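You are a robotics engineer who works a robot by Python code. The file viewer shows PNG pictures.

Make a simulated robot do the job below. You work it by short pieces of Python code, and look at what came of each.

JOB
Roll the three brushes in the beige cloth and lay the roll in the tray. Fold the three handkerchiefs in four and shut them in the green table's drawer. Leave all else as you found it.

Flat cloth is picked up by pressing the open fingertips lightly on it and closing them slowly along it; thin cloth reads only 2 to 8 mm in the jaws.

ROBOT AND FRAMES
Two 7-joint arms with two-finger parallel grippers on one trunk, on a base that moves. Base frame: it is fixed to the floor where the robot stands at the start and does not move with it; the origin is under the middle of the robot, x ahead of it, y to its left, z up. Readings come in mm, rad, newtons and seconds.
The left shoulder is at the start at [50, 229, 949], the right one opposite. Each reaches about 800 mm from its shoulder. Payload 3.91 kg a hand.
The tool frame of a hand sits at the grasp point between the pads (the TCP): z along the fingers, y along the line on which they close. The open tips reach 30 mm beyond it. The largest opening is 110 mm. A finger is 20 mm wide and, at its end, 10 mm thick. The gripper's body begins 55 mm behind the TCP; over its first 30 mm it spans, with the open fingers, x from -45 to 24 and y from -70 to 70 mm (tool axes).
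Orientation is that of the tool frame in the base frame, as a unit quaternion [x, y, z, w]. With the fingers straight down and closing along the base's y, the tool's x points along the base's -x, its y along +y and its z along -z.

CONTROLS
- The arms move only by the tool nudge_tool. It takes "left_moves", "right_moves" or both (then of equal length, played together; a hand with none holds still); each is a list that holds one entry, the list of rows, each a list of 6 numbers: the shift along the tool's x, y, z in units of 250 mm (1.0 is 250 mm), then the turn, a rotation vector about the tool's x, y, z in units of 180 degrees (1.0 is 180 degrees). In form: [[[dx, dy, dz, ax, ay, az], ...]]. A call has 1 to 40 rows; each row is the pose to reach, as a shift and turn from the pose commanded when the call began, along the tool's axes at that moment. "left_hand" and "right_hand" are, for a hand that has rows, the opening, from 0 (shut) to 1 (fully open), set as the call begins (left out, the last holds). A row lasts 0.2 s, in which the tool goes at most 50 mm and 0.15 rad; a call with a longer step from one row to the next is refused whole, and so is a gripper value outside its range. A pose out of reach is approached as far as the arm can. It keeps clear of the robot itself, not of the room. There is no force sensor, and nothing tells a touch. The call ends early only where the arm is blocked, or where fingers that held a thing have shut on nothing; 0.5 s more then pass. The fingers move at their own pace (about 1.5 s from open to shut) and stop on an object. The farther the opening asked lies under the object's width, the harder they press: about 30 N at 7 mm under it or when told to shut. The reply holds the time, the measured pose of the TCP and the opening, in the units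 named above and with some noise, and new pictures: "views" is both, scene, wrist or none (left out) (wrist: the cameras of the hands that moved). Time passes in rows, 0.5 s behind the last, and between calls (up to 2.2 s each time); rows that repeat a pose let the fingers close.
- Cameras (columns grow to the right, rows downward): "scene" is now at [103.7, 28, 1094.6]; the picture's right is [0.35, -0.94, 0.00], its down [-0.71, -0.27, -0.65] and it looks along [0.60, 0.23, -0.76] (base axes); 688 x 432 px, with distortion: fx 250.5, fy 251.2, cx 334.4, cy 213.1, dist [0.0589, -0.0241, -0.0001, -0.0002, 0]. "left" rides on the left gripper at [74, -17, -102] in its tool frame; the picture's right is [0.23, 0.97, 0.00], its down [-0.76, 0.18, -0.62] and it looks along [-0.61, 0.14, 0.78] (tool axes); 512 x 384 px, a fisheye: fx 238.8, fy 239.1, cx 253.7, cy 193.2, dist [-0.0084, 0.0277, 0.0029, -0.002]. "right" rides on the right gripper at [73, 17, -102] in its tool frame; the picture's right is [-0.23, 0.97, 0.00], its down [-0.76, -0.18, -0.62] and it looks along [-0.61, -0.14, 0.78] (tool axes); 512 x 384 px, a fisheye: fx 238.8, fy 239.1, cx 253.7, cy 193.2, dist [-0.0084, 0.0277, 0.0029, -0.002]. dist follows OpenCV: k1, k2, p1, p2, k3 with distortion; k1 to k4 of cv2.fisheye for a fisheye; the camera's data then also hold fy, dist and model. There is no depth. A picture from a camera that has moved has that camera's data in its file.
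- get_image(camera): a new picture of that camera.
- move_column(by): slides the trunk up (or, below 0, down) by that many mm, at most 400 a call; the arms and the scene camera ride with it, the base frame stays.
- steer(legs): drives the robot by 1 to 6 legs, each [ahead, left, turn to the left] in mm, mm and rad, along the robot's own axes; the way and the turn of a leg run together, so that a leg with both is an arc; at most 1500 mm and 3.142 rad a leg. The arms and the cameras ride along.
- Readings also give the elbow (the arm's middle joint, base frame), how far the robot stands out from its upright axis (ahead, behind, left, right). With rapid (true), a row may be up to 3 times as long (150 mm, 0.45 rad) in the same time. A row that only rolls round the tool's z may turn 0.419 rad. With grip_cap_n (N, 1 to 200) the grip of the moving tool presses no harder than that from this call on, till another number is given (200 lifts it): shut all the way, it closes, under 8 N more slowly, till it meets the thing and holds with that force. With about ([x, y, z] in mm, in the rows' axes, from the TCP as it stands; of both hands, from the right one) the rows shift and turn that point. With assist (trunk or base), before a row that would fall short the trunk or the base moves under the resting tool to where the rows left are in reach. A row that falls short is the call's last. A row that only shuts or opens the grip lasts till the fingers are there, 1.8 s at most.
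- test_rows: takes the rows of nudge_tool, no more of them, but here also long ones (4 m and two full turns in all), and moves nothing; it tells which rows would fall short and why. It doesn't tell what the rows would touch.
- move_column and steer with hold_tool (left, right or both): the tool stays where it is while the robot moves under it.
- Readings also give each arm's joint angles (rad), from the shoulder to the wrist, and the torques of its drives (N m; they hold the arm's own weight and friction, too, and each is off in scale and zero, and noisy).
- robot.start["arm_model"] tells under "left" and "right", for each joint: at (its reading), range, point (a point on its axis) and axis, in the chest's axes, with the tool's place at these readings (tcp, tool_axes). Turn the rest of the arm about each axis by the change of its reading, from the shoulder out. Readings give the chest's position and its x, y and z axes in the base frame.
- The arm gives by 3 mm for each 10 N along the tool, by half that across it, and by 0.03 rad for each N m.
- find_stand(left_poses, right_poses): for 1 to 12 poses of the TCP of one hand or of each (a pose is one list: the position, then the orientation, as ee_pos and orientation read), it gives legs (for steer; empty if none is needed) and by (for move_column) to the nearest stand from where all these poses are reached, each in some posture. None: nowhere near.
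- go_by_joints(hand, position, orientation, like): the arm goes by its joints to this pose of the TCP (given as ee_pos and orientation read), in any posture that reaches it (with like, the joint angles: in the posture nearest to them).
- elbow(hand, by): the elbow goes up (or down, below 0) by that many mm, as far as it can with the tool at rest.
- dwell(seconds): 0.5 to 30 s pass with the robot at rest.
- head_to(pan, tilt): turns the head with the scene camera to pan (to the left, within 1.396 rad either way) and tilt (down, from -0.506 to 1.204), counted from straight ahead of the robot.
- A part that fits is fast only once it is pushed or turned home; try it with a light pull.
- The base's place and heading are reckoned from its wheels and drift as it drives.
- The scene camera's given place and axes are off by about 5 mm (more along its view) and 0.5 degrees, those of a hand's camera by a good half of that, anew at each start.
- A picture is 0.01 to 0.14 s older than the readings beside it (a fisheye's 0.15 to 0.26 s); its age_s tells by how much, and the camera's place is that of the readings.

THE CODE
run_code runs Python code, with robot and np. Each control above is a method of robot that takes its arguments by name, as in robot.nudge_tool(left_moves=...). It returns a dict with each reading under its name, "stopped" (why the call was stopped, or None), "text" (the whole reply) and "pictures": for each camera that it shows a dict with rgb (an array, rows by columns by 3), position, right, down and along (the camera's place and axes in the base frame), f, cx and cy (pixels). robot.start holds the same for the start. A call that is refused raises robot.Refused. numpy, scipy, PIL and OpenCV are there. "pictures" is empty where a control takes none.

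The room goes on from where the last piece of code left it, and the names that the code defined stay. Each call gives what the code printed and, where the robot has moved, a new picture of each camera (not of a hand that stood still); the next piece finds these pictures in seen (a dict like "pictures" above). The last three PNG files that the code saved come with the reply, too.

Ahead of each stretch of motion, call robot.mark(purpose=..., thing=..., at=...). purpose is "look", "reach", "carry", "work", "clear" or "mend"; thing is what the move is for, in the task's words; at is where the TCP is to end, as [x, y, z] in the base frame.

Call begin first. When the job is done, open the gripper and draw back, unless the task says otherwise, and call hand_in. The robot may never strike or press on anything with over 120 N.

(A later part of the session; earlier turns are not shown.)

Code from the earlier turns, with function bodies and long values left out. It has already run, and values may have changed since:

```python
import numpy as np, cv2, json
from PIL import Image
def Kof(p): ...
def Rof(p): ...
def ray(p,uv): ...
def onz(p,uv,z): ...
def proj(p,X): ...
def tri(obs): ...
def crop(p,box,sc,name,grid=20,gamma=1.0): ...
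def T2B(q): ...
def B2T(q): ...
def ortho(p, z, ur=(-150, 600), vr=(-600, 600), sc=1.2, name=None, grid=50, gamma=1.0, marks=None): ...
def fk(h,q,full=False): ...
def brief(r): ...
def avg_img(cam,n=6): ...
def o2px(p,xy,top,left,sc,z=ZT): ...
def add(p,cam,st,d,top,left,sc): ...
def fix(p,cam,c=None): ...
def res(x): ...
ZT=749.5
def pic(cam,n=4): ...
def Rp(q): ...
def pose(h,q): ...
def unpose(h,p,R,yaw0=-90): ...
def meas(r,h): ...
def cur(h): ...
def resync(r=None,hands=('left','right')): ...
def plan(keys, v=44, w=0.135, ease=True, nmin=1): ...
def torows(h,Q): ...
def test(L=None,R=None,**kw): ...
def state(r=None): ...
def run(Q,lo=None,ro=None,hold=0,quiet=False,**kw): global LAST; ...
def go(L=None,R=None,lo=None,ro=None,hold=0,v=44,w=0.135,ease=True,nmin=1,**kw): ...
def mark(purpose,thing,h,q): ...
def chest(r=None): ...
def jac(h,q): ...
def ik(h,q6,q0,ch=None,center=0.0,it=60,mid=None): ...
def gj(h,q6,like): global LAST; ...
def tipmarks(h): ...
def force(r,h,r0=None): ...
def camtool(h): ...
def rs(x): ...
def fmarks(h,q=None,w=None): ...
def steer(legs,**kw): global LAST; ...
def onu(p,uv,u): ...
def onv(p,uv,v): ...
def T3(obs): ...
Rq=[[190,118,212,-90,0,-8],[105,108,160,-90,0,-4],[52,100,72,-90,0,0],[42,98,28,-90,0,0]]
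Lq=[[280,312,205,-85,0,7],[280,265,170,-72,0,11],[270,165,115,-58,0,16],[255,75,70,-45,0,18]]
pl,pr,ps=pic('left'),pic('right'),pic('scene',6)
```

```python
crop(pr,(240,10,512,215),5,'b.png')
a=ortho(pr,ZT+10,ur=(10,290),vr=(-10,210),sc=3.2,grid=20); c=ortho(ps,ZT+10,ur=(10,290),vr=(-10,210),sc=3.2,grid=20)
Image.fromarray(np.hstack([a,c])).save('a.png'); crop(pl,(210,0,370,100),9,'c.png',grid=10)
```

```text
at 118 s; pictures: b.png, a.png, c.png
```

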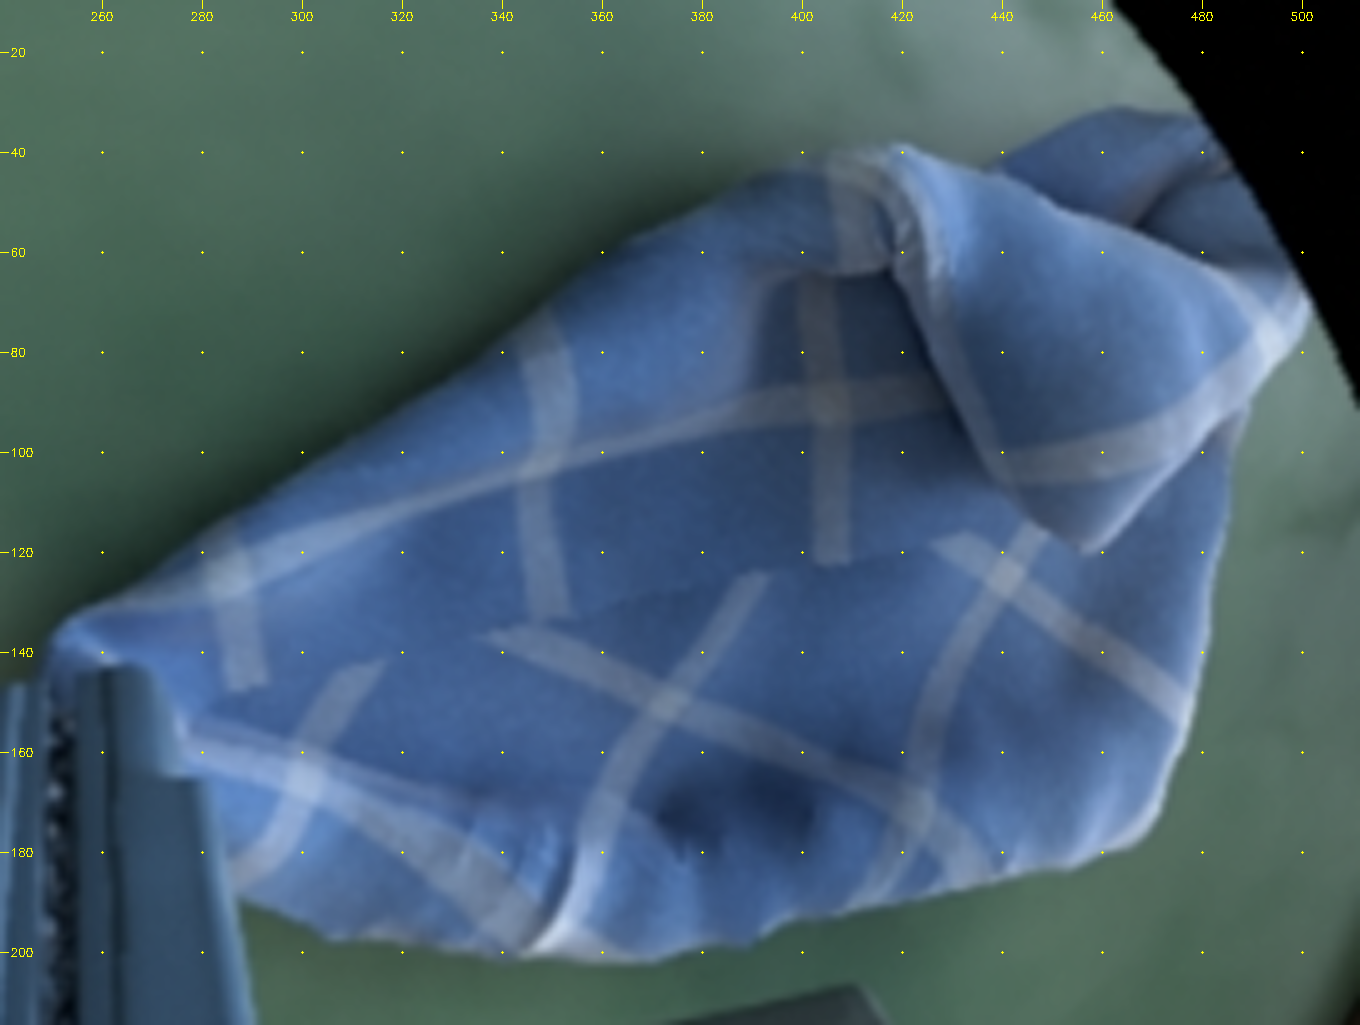

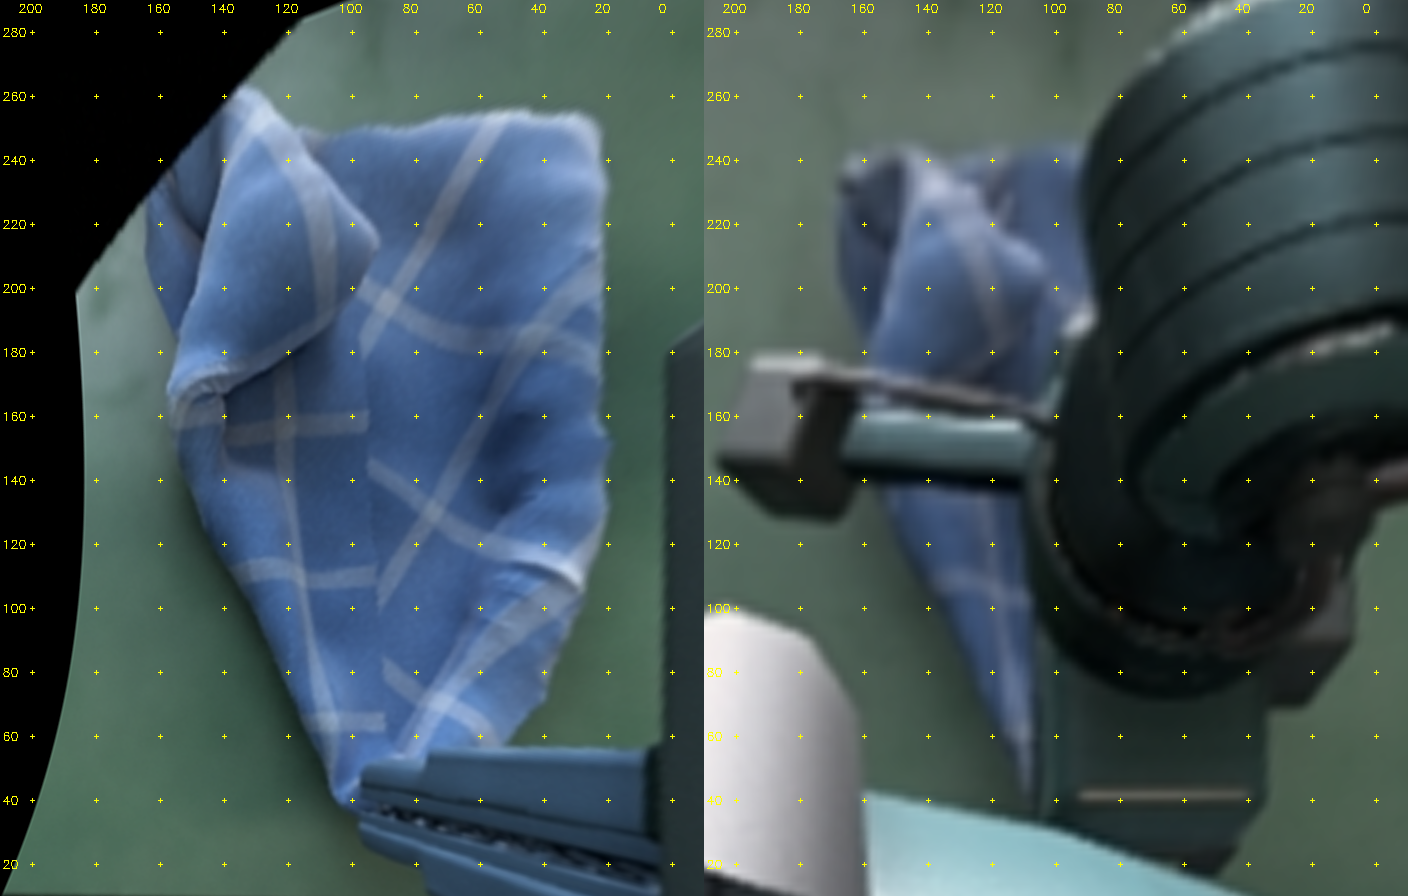

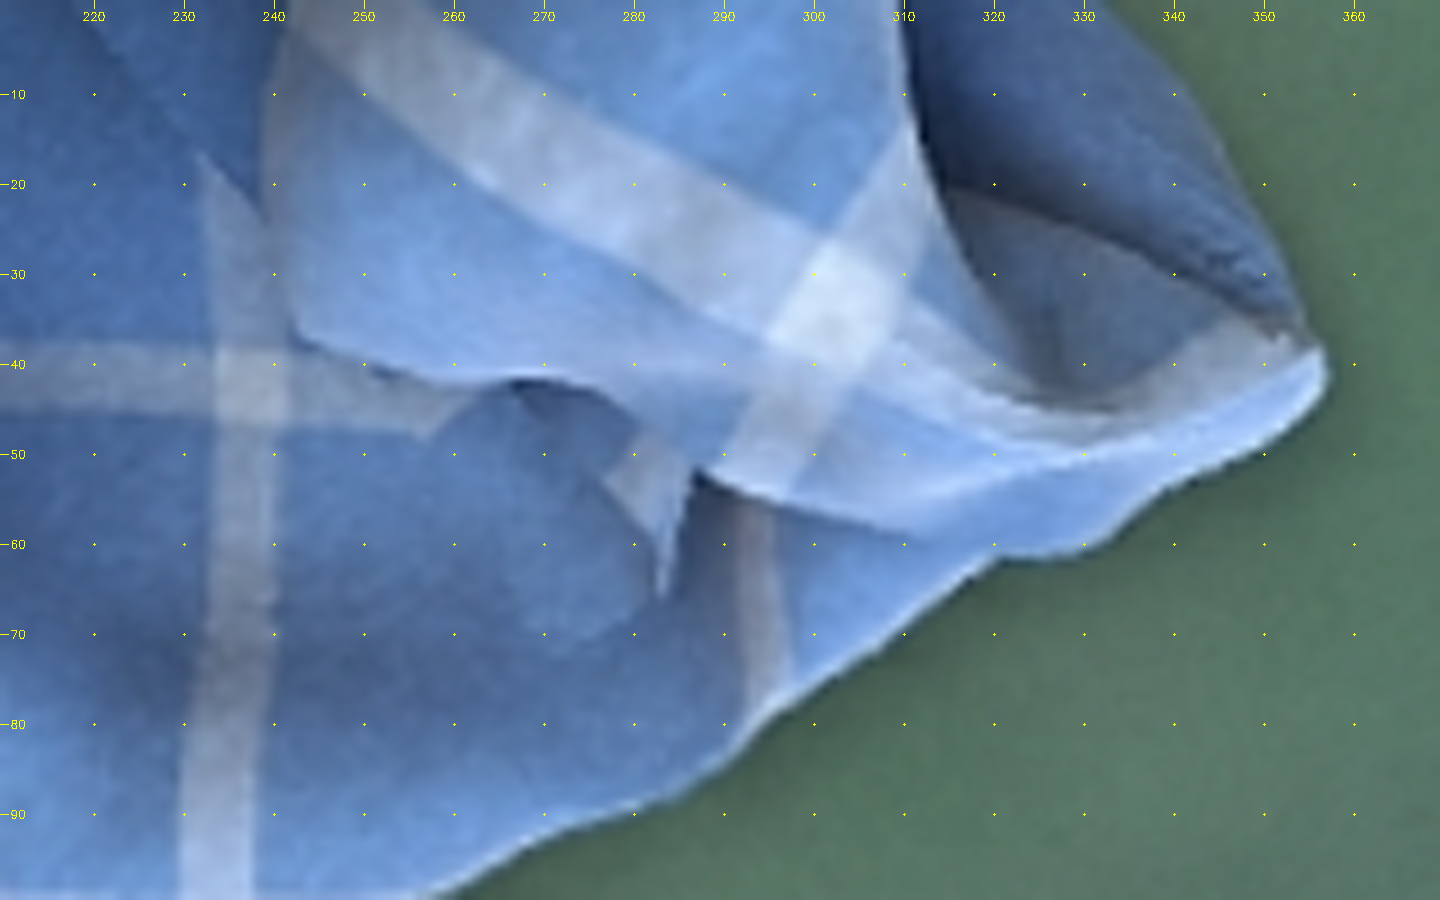

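```python
Rq=[[52,97,75,-90,0,0],[110,90,190,-90,0,-6],[190,75,300,-90,0,-12],[215,70,335,-90,0,-15]]
Lq=[[252,135,90,-52,0,22],[238,225,112,-70,0,33],[222,262,115,-86,0,43],[218,268,115,-90,0,45]]
test(L=Lq,R=Rq)
mark('mend','blue handkerchief, hanging it by one corner','right',Rq[-1])
go(L=Lq,R=Rq,v=36,hold=3)
pl,pr,ps=pic('left'),pic('right'),pic('scene',8); crop(ps,(320,70,450,260),6,'b.png',grid=10,gamma=.8); crop(pl,(140,20,380,240),5,'a.png',gamma=.8); crop(pr,(170,40,350,190),6,'c.png')
```

```text
11 rows: every row is in reach
L [218.3 268.4 115.1 -90.    0.1  45.2] err [0.3 0.4 0.1] open 44.2 q [ 0.91  0.78 -0.98  1.72  1.72 -1.17 -0.88]
R [214.8  69.6 335.1 -89.9   0.3 -15. ] err [-0.2 -0.4  0.1] open 1.7 q [ 1.79  0.63 -1.3   1.59 -1.23  1.74 -0.51]
t 121.5 stopped None chest z 1116.5
at 123 s; pictures: scene, right, left, b.png, a.png, c.png
```

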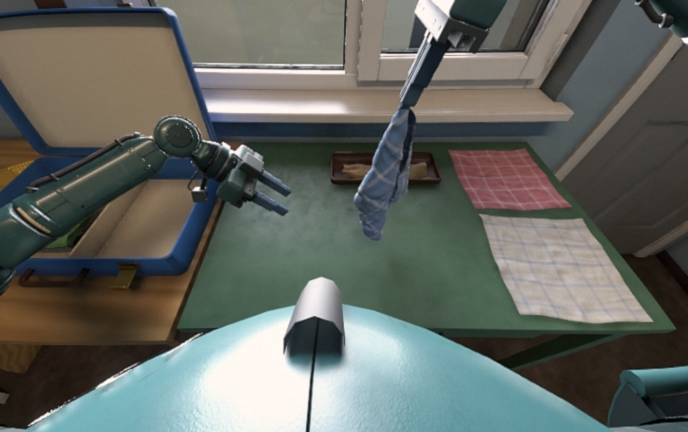

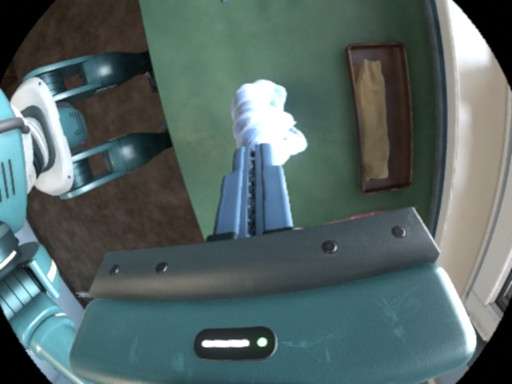

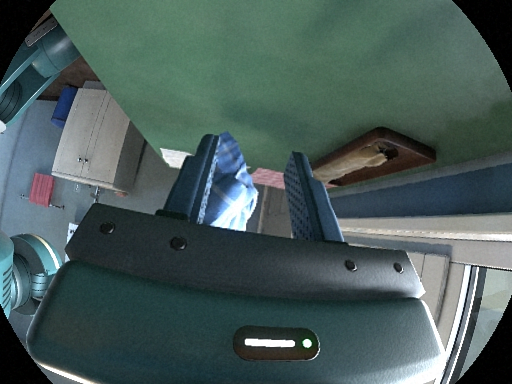

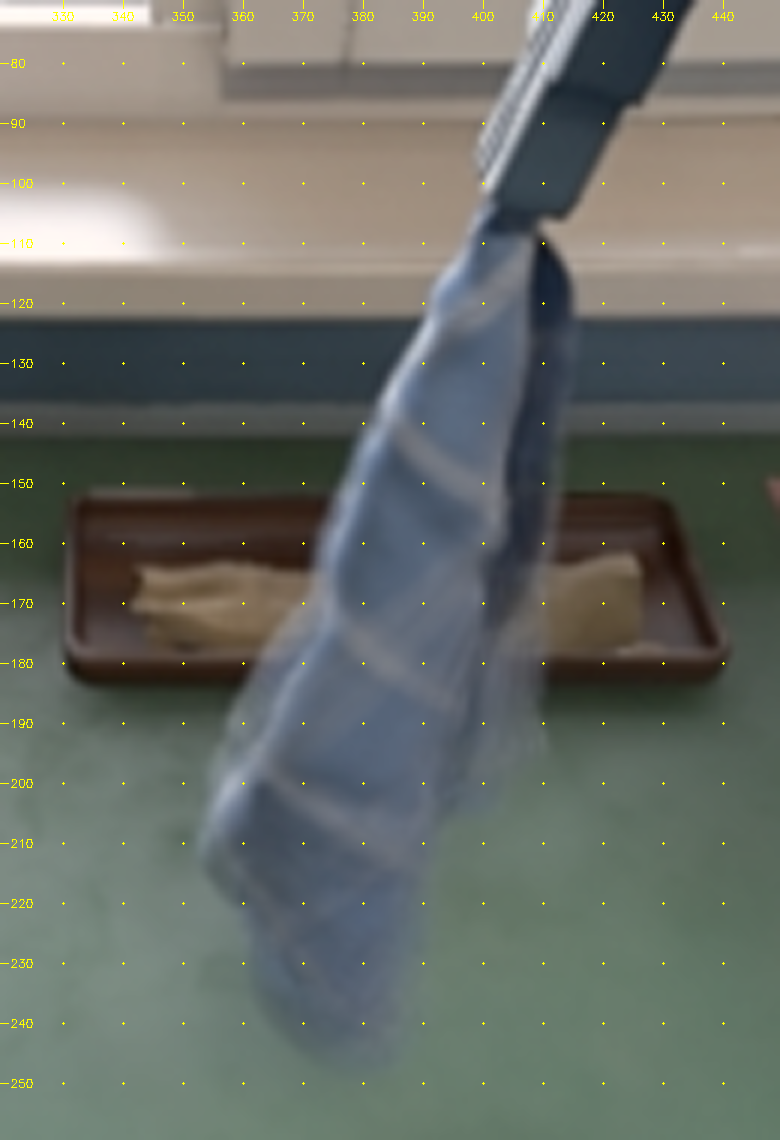

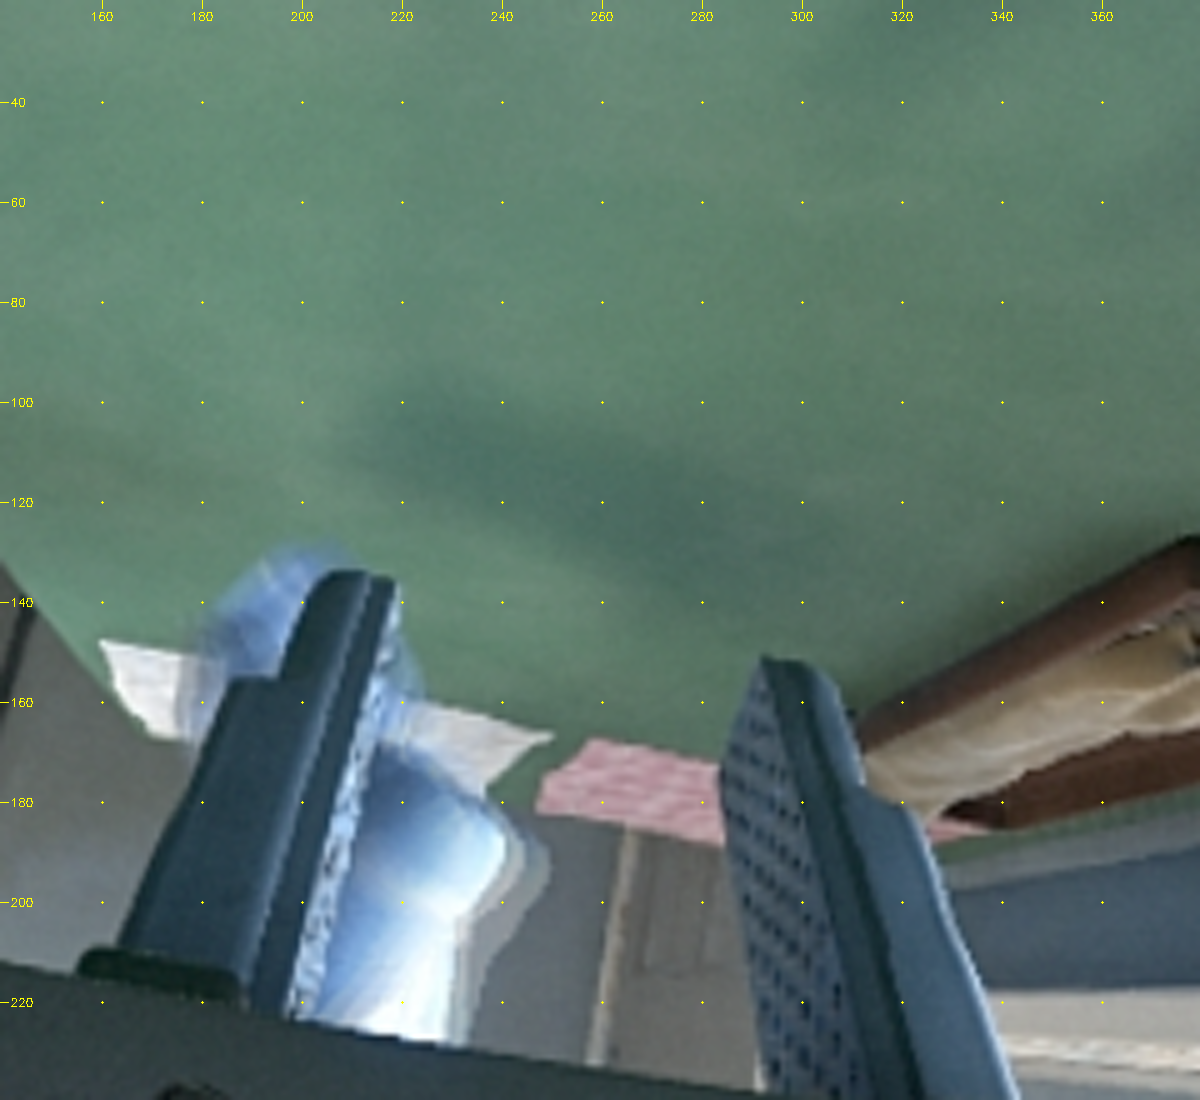

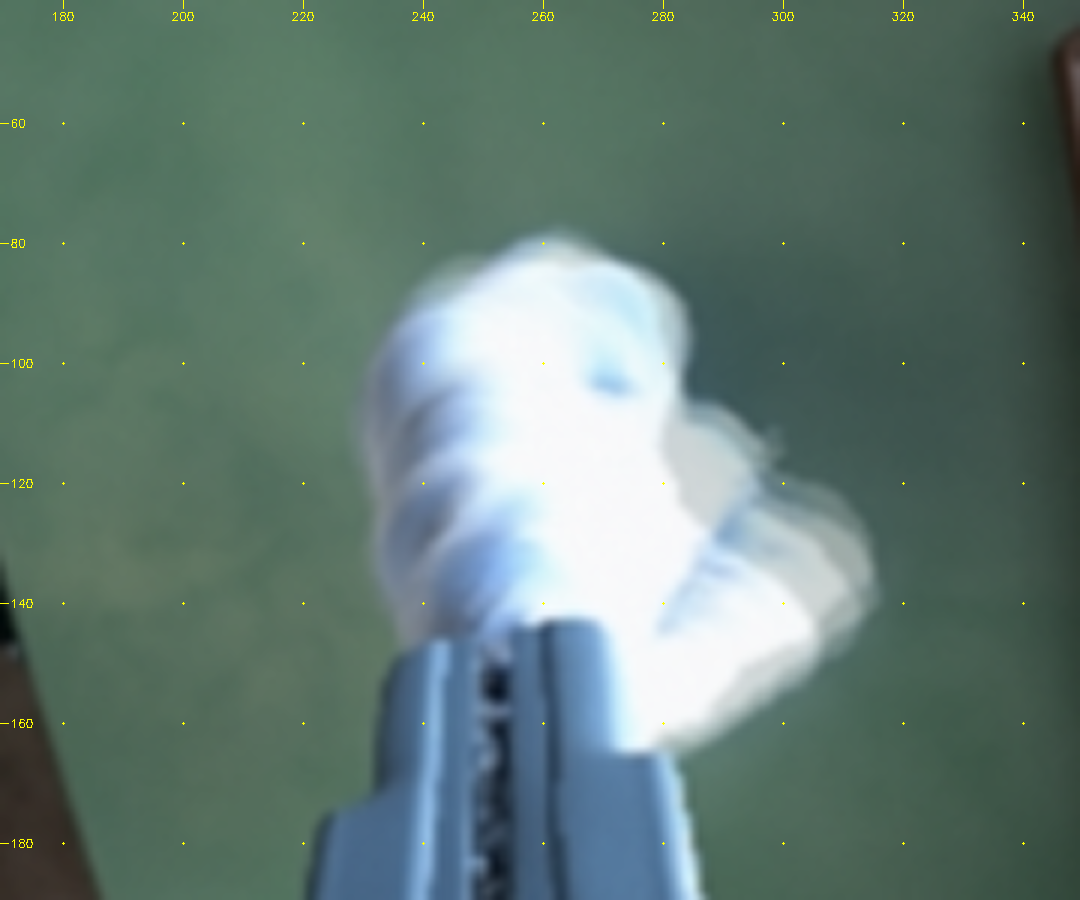

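```python
LAST=robot.dwell(seconds=2.0)
pl,pr,ps=pic('left',1),pic('right',1),pic('scene',2); crop(ps,(330,90,440,260),7,'b.png',grid=10,gamma=.8); crop(pl,(170,110,310,240),8,'a.png',grid=10,gamma=.9); crop(pr,(200,60,340,190),7,'c.png',gamma=2.0)
```

```text
at 128 s; pictures: scene, b.png, a.png, c.png
```

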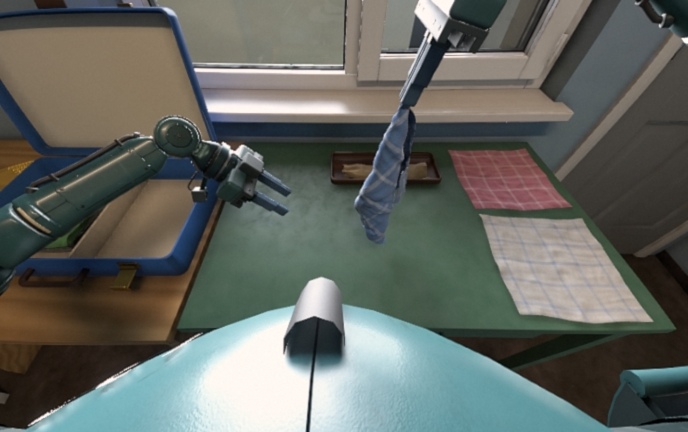

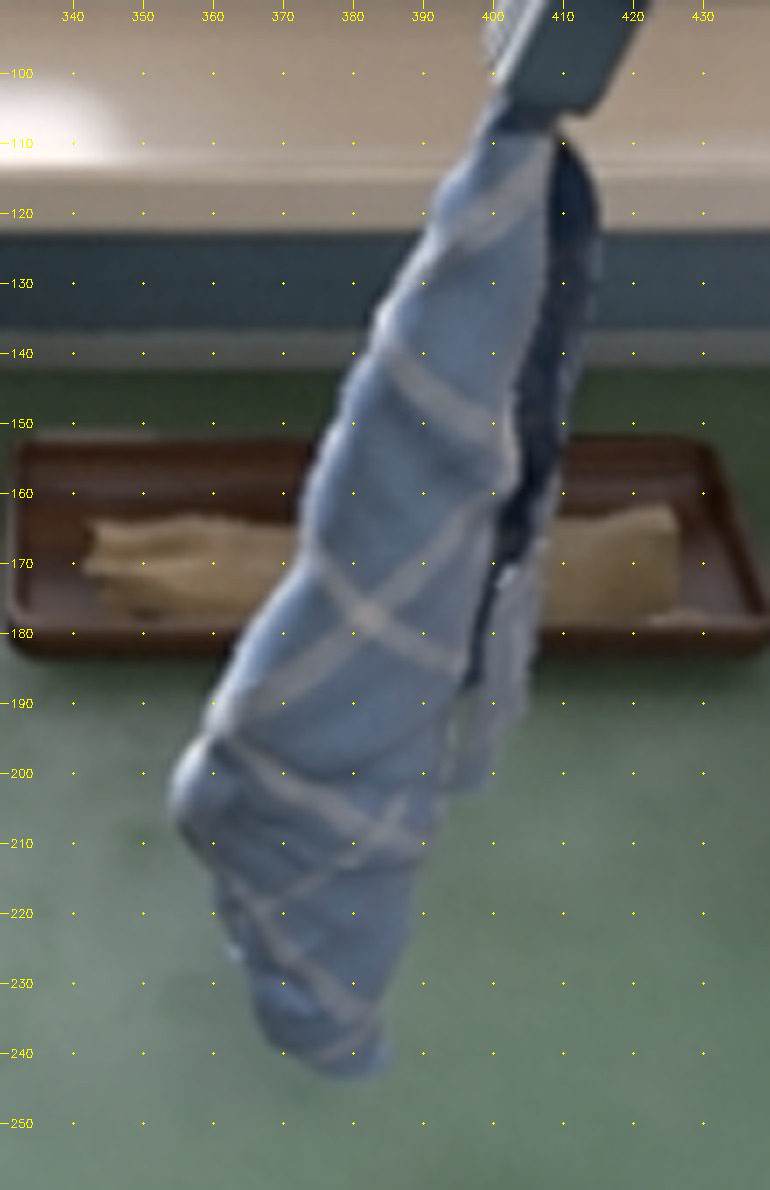

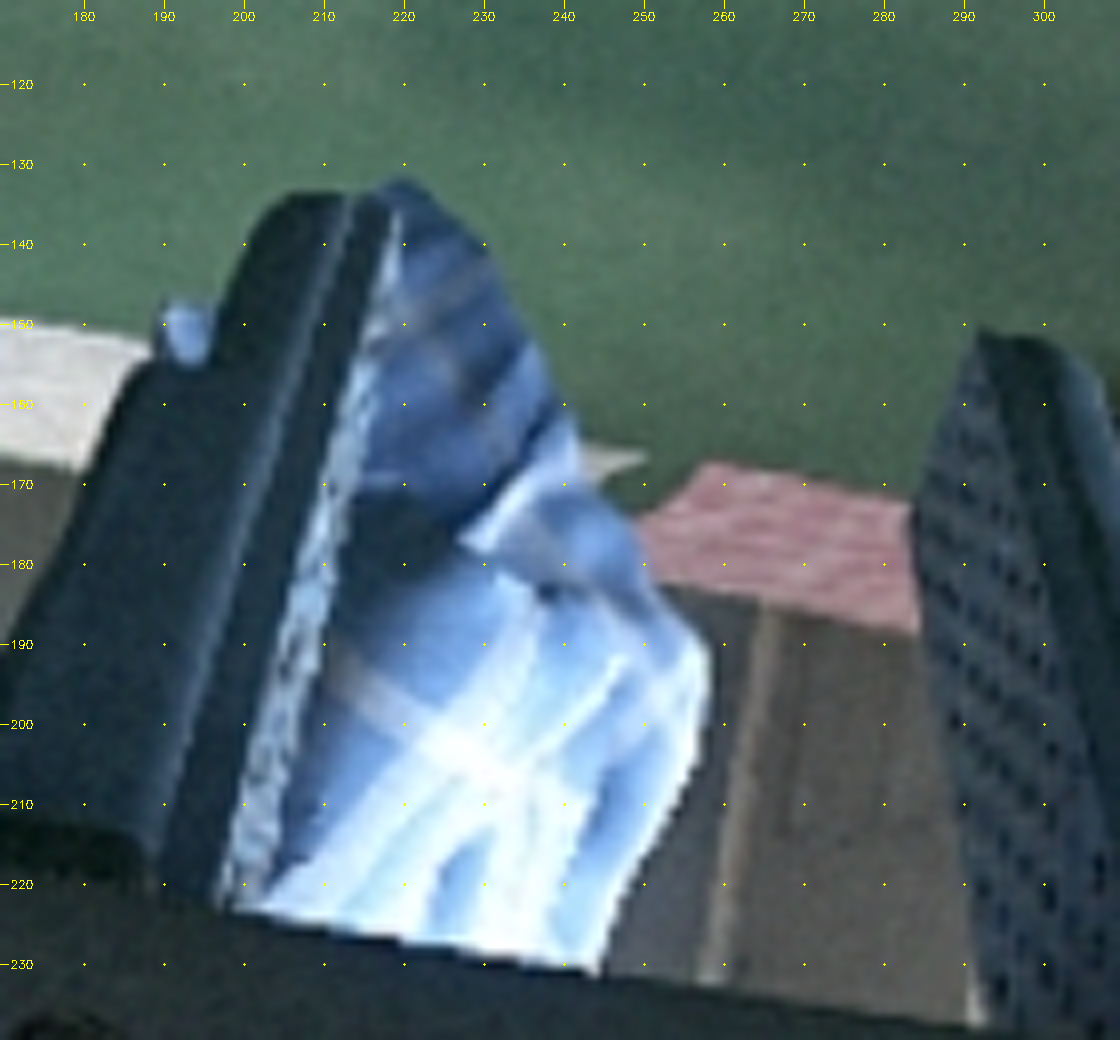

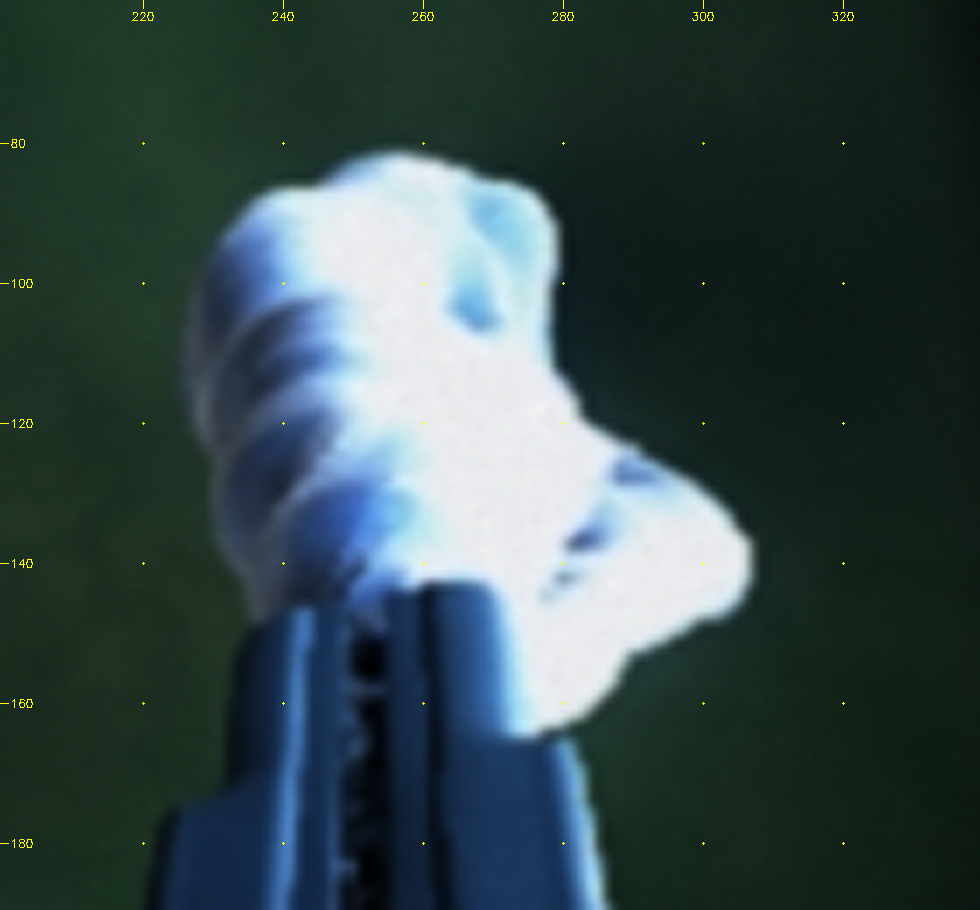

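```python
mark('mend','blue handkerchief, turning its side corner to the left hand','right',[215,70,335,-190,0,-15])
go(R=[[215,70,335,-190,0,-15]],w=0.14,hold=4)
pl,pr,ps=pic('left',1),pic('right',1),pic('scene',1); crop(ps,(330,90,440,260),7,'b.png',grid=10,gamma=.8); crop(pl,(170,110,310,240),8,'a.png',grid=10,gamma=.9); crop(pr,(190,50,340,190),7,'c.png',gamma=1.0)
```

```text
L [218.4 268.2 115.5 -90.    0.1  45.2] err [0.4 0.2 0.5] open 44.2 q [ 0.91  0.78 -0.98  1.72  1.72 -1.17 -0.88]
R [ 215.2   69.9  334.7 -189.9   -0.1  -15. ] err [ 0.2 -0.1 -0.3] open 1.7 q [ 1.92  0.65 -1.47  1.6  -1.14  1.64  1.2 ]
t 131.2 stopped None chest z 1117.5
at 132 s; pictures: scene, right, b.png, a.png, c.png
```

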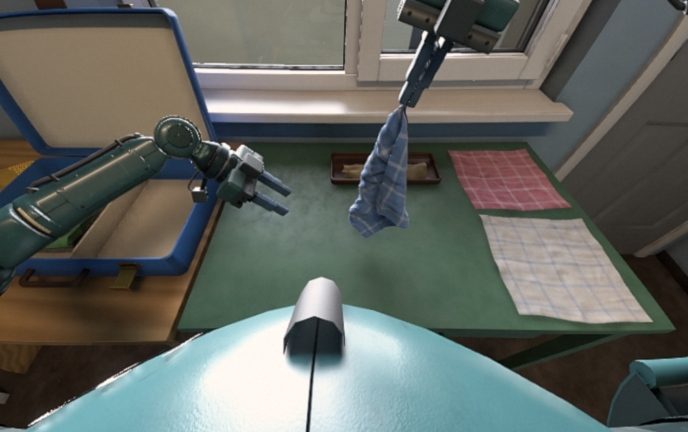

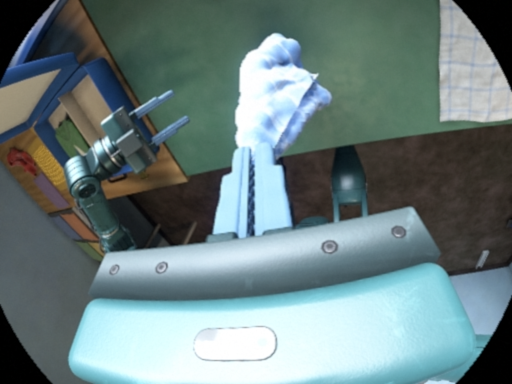

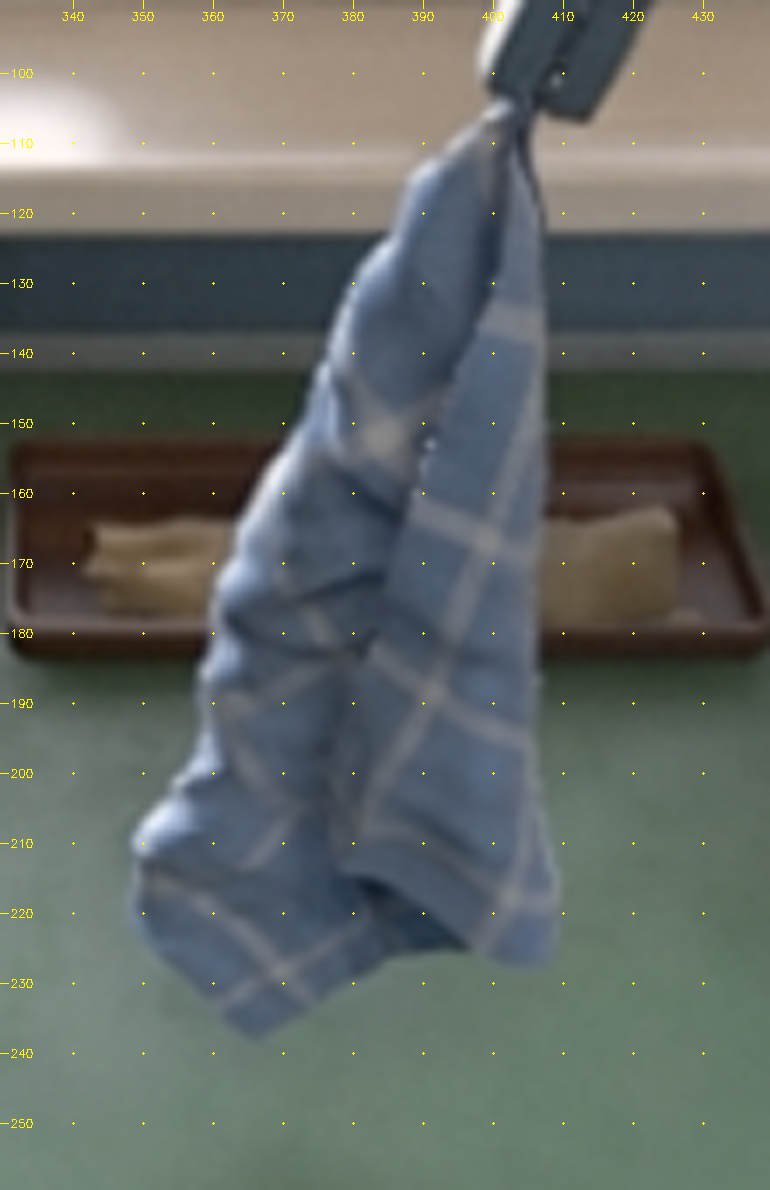

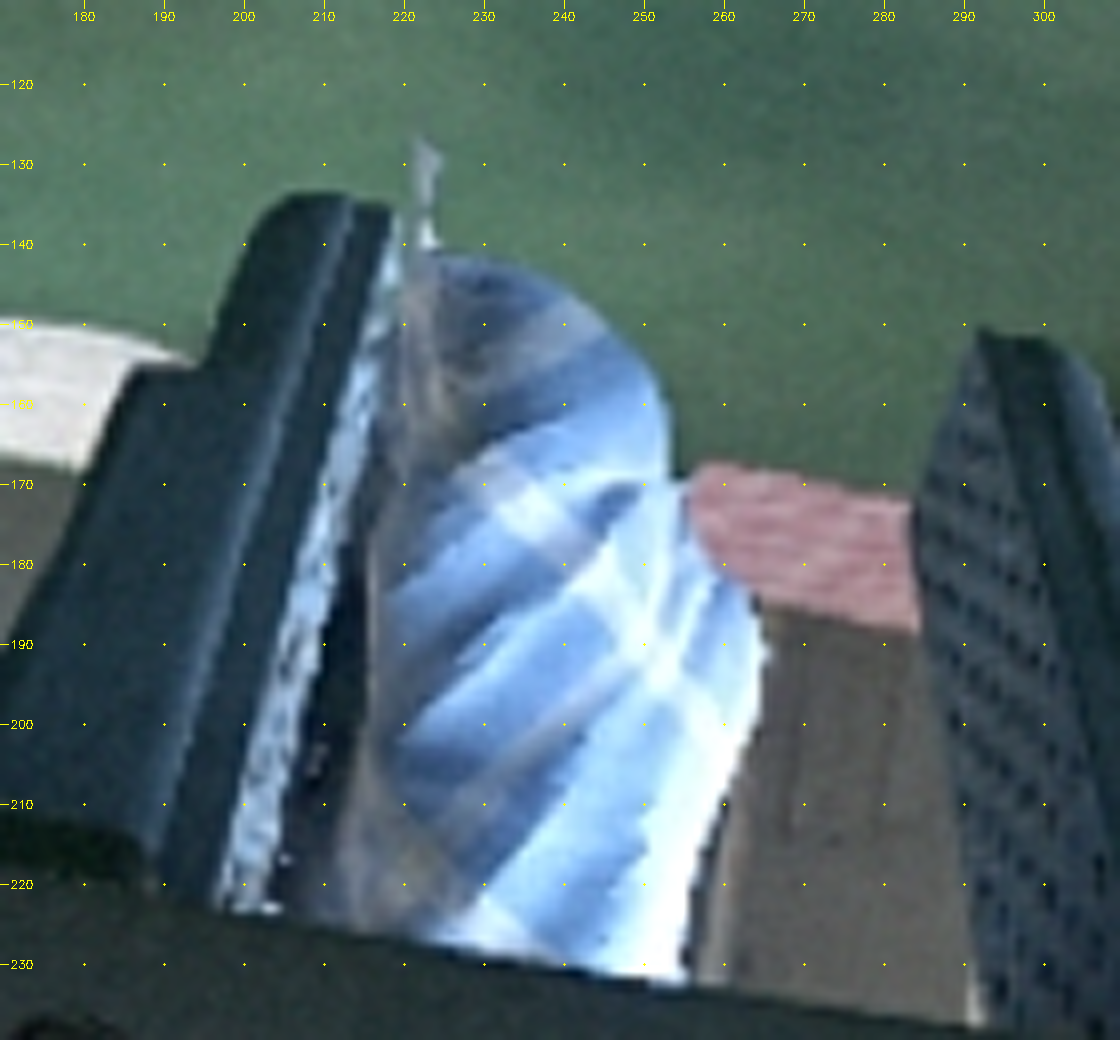

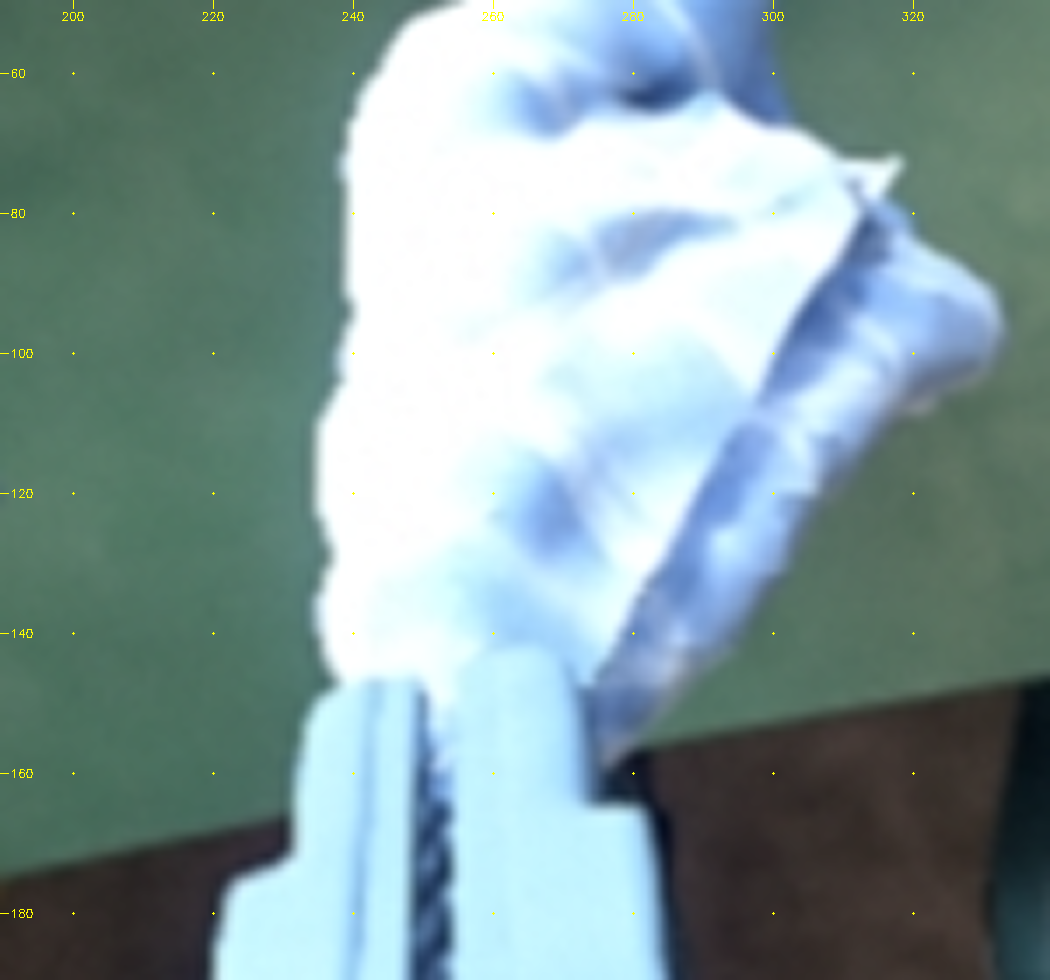

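```python
pl,pr,ps=pic('left',1),pic('right',1),pic('scene',1); crop(ps,(330,140,430,250),9,'b.png',grid=10,gamma=.7); crop(pl,(170,110,310,240),8,'a.png',grid=10,gamma=.6)
A_=cur('right')[:3]
for u in range(150,230,10):
    q=onu(ps,(379,213),u); print(q.round(),'dist to grip',np.linalg.norm(q-A_).round(),'left px',proj(pl,T2B(q+[0,-12,ZT])).round())
```

```text
[150.  94. 163.] dist to grip 186.0 left px [177. 215.]
[160.  91. 151.] dist to grip 194.0 left px [186. 207.]
[170.  88. 139.] dist to grip 202.0 left px [194. 200.]
[180.  85. 126.] dist to grip 212.0 left px [203. 193.]
[190.  82. 114.] dist to grip 222.0 left px [211. 187.]
[200.  79. 102.] dist to grip 233.0 left px [220. 180.]
[210.  76.  90.] dist to grip 245.0 left px [228. 174.]
[220.  73.  78.] dist to grip 257.0 left px [236. 168.]
at 132 s; pictures: b.png, a.png
```

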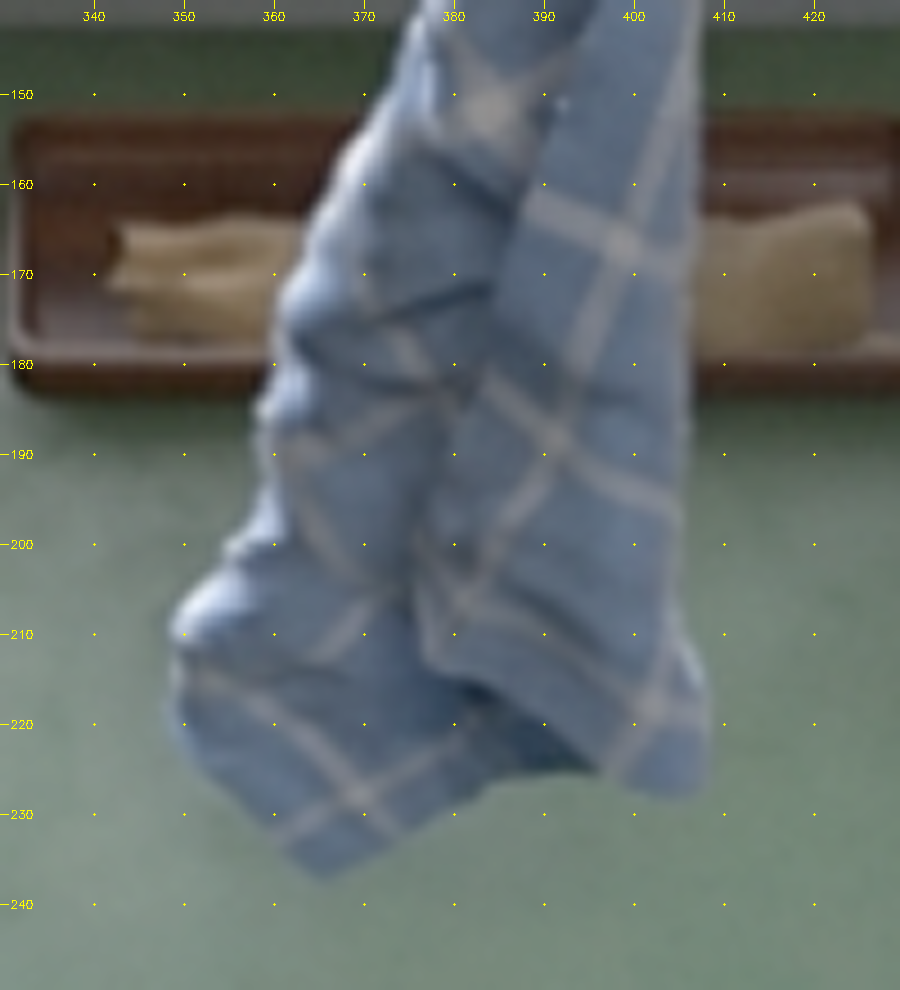

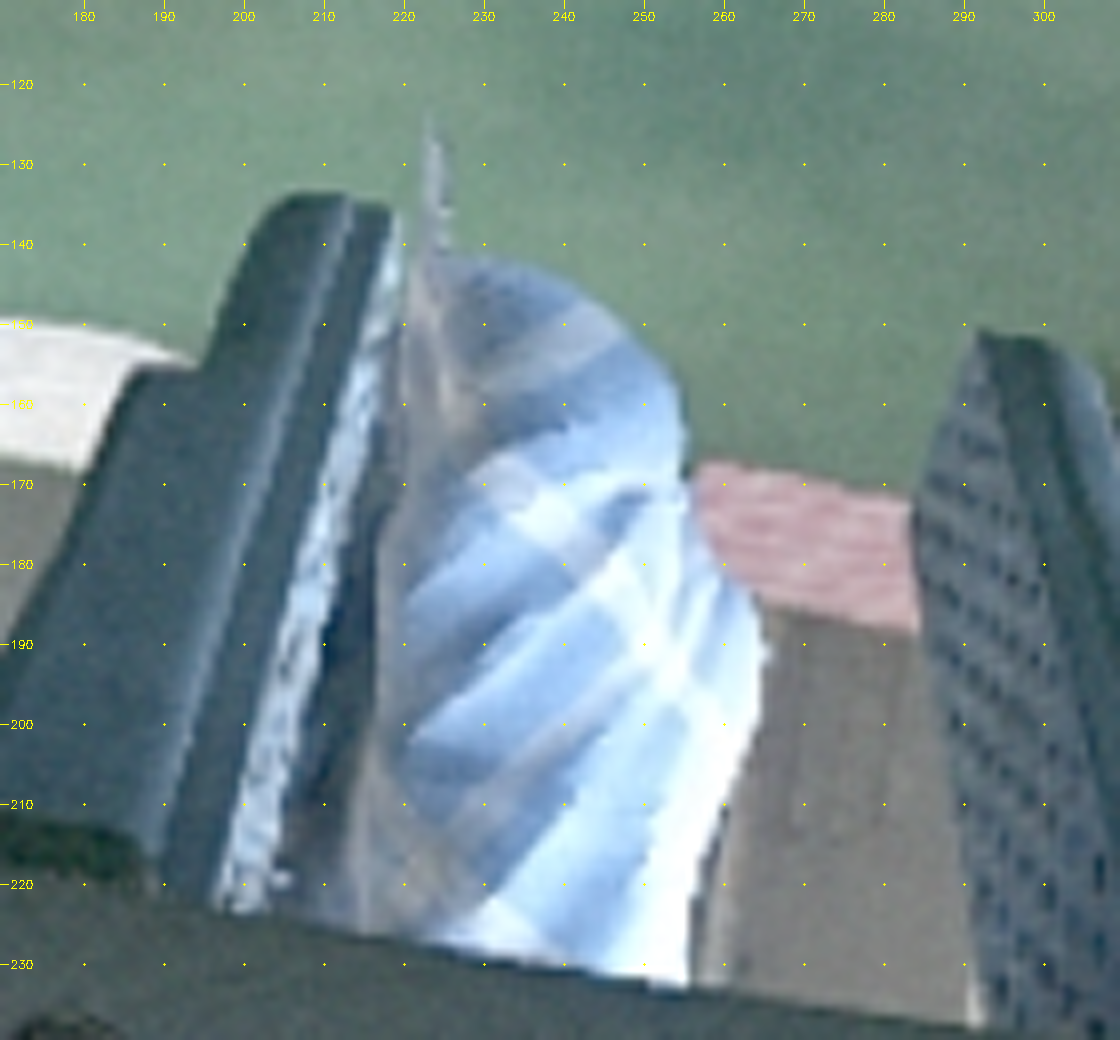

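```python
Lq=[[190,215,128,-90,0,62],[170,150,136,-90,0,78]]
test(L=Lq+[[172,60,126,-90,0,78]])
mark('reach','side corner of the blue handkerchief','left',[172,60,126,-90,0,78])
go(L=Lq,lo=32,v=36)
pl,ps=pic('left',1),pic('scene',1); crop(ps,(300,140,430,250),8,'b.png',grid=10,gamma=.7); crop(pl,(190,90,350,240),7,'a.png',grid=10,gamma=.6)
```

```text
9 rows: every row is in reach
L [169.9 150.4 136.7 -90.7   0.8  78. ] err [-0.1  0.4  0.7] open 31.7 q [ 0.58  0.6  -0.86  1.78  1.96 -0.82 -1.17]
R [ 215.2   69.9  334.8 -189.7   -0.1  -15. ] err [ 0.2 -0.1 -0.2] open 1.7 q [ 1.92  0.65 -1.47  1.6  -1.14  1.64  1.2 ]
t 134.1 stopped None chest z 1117.0
at 134 s; pictures: scene, left, b.png, a.png
```

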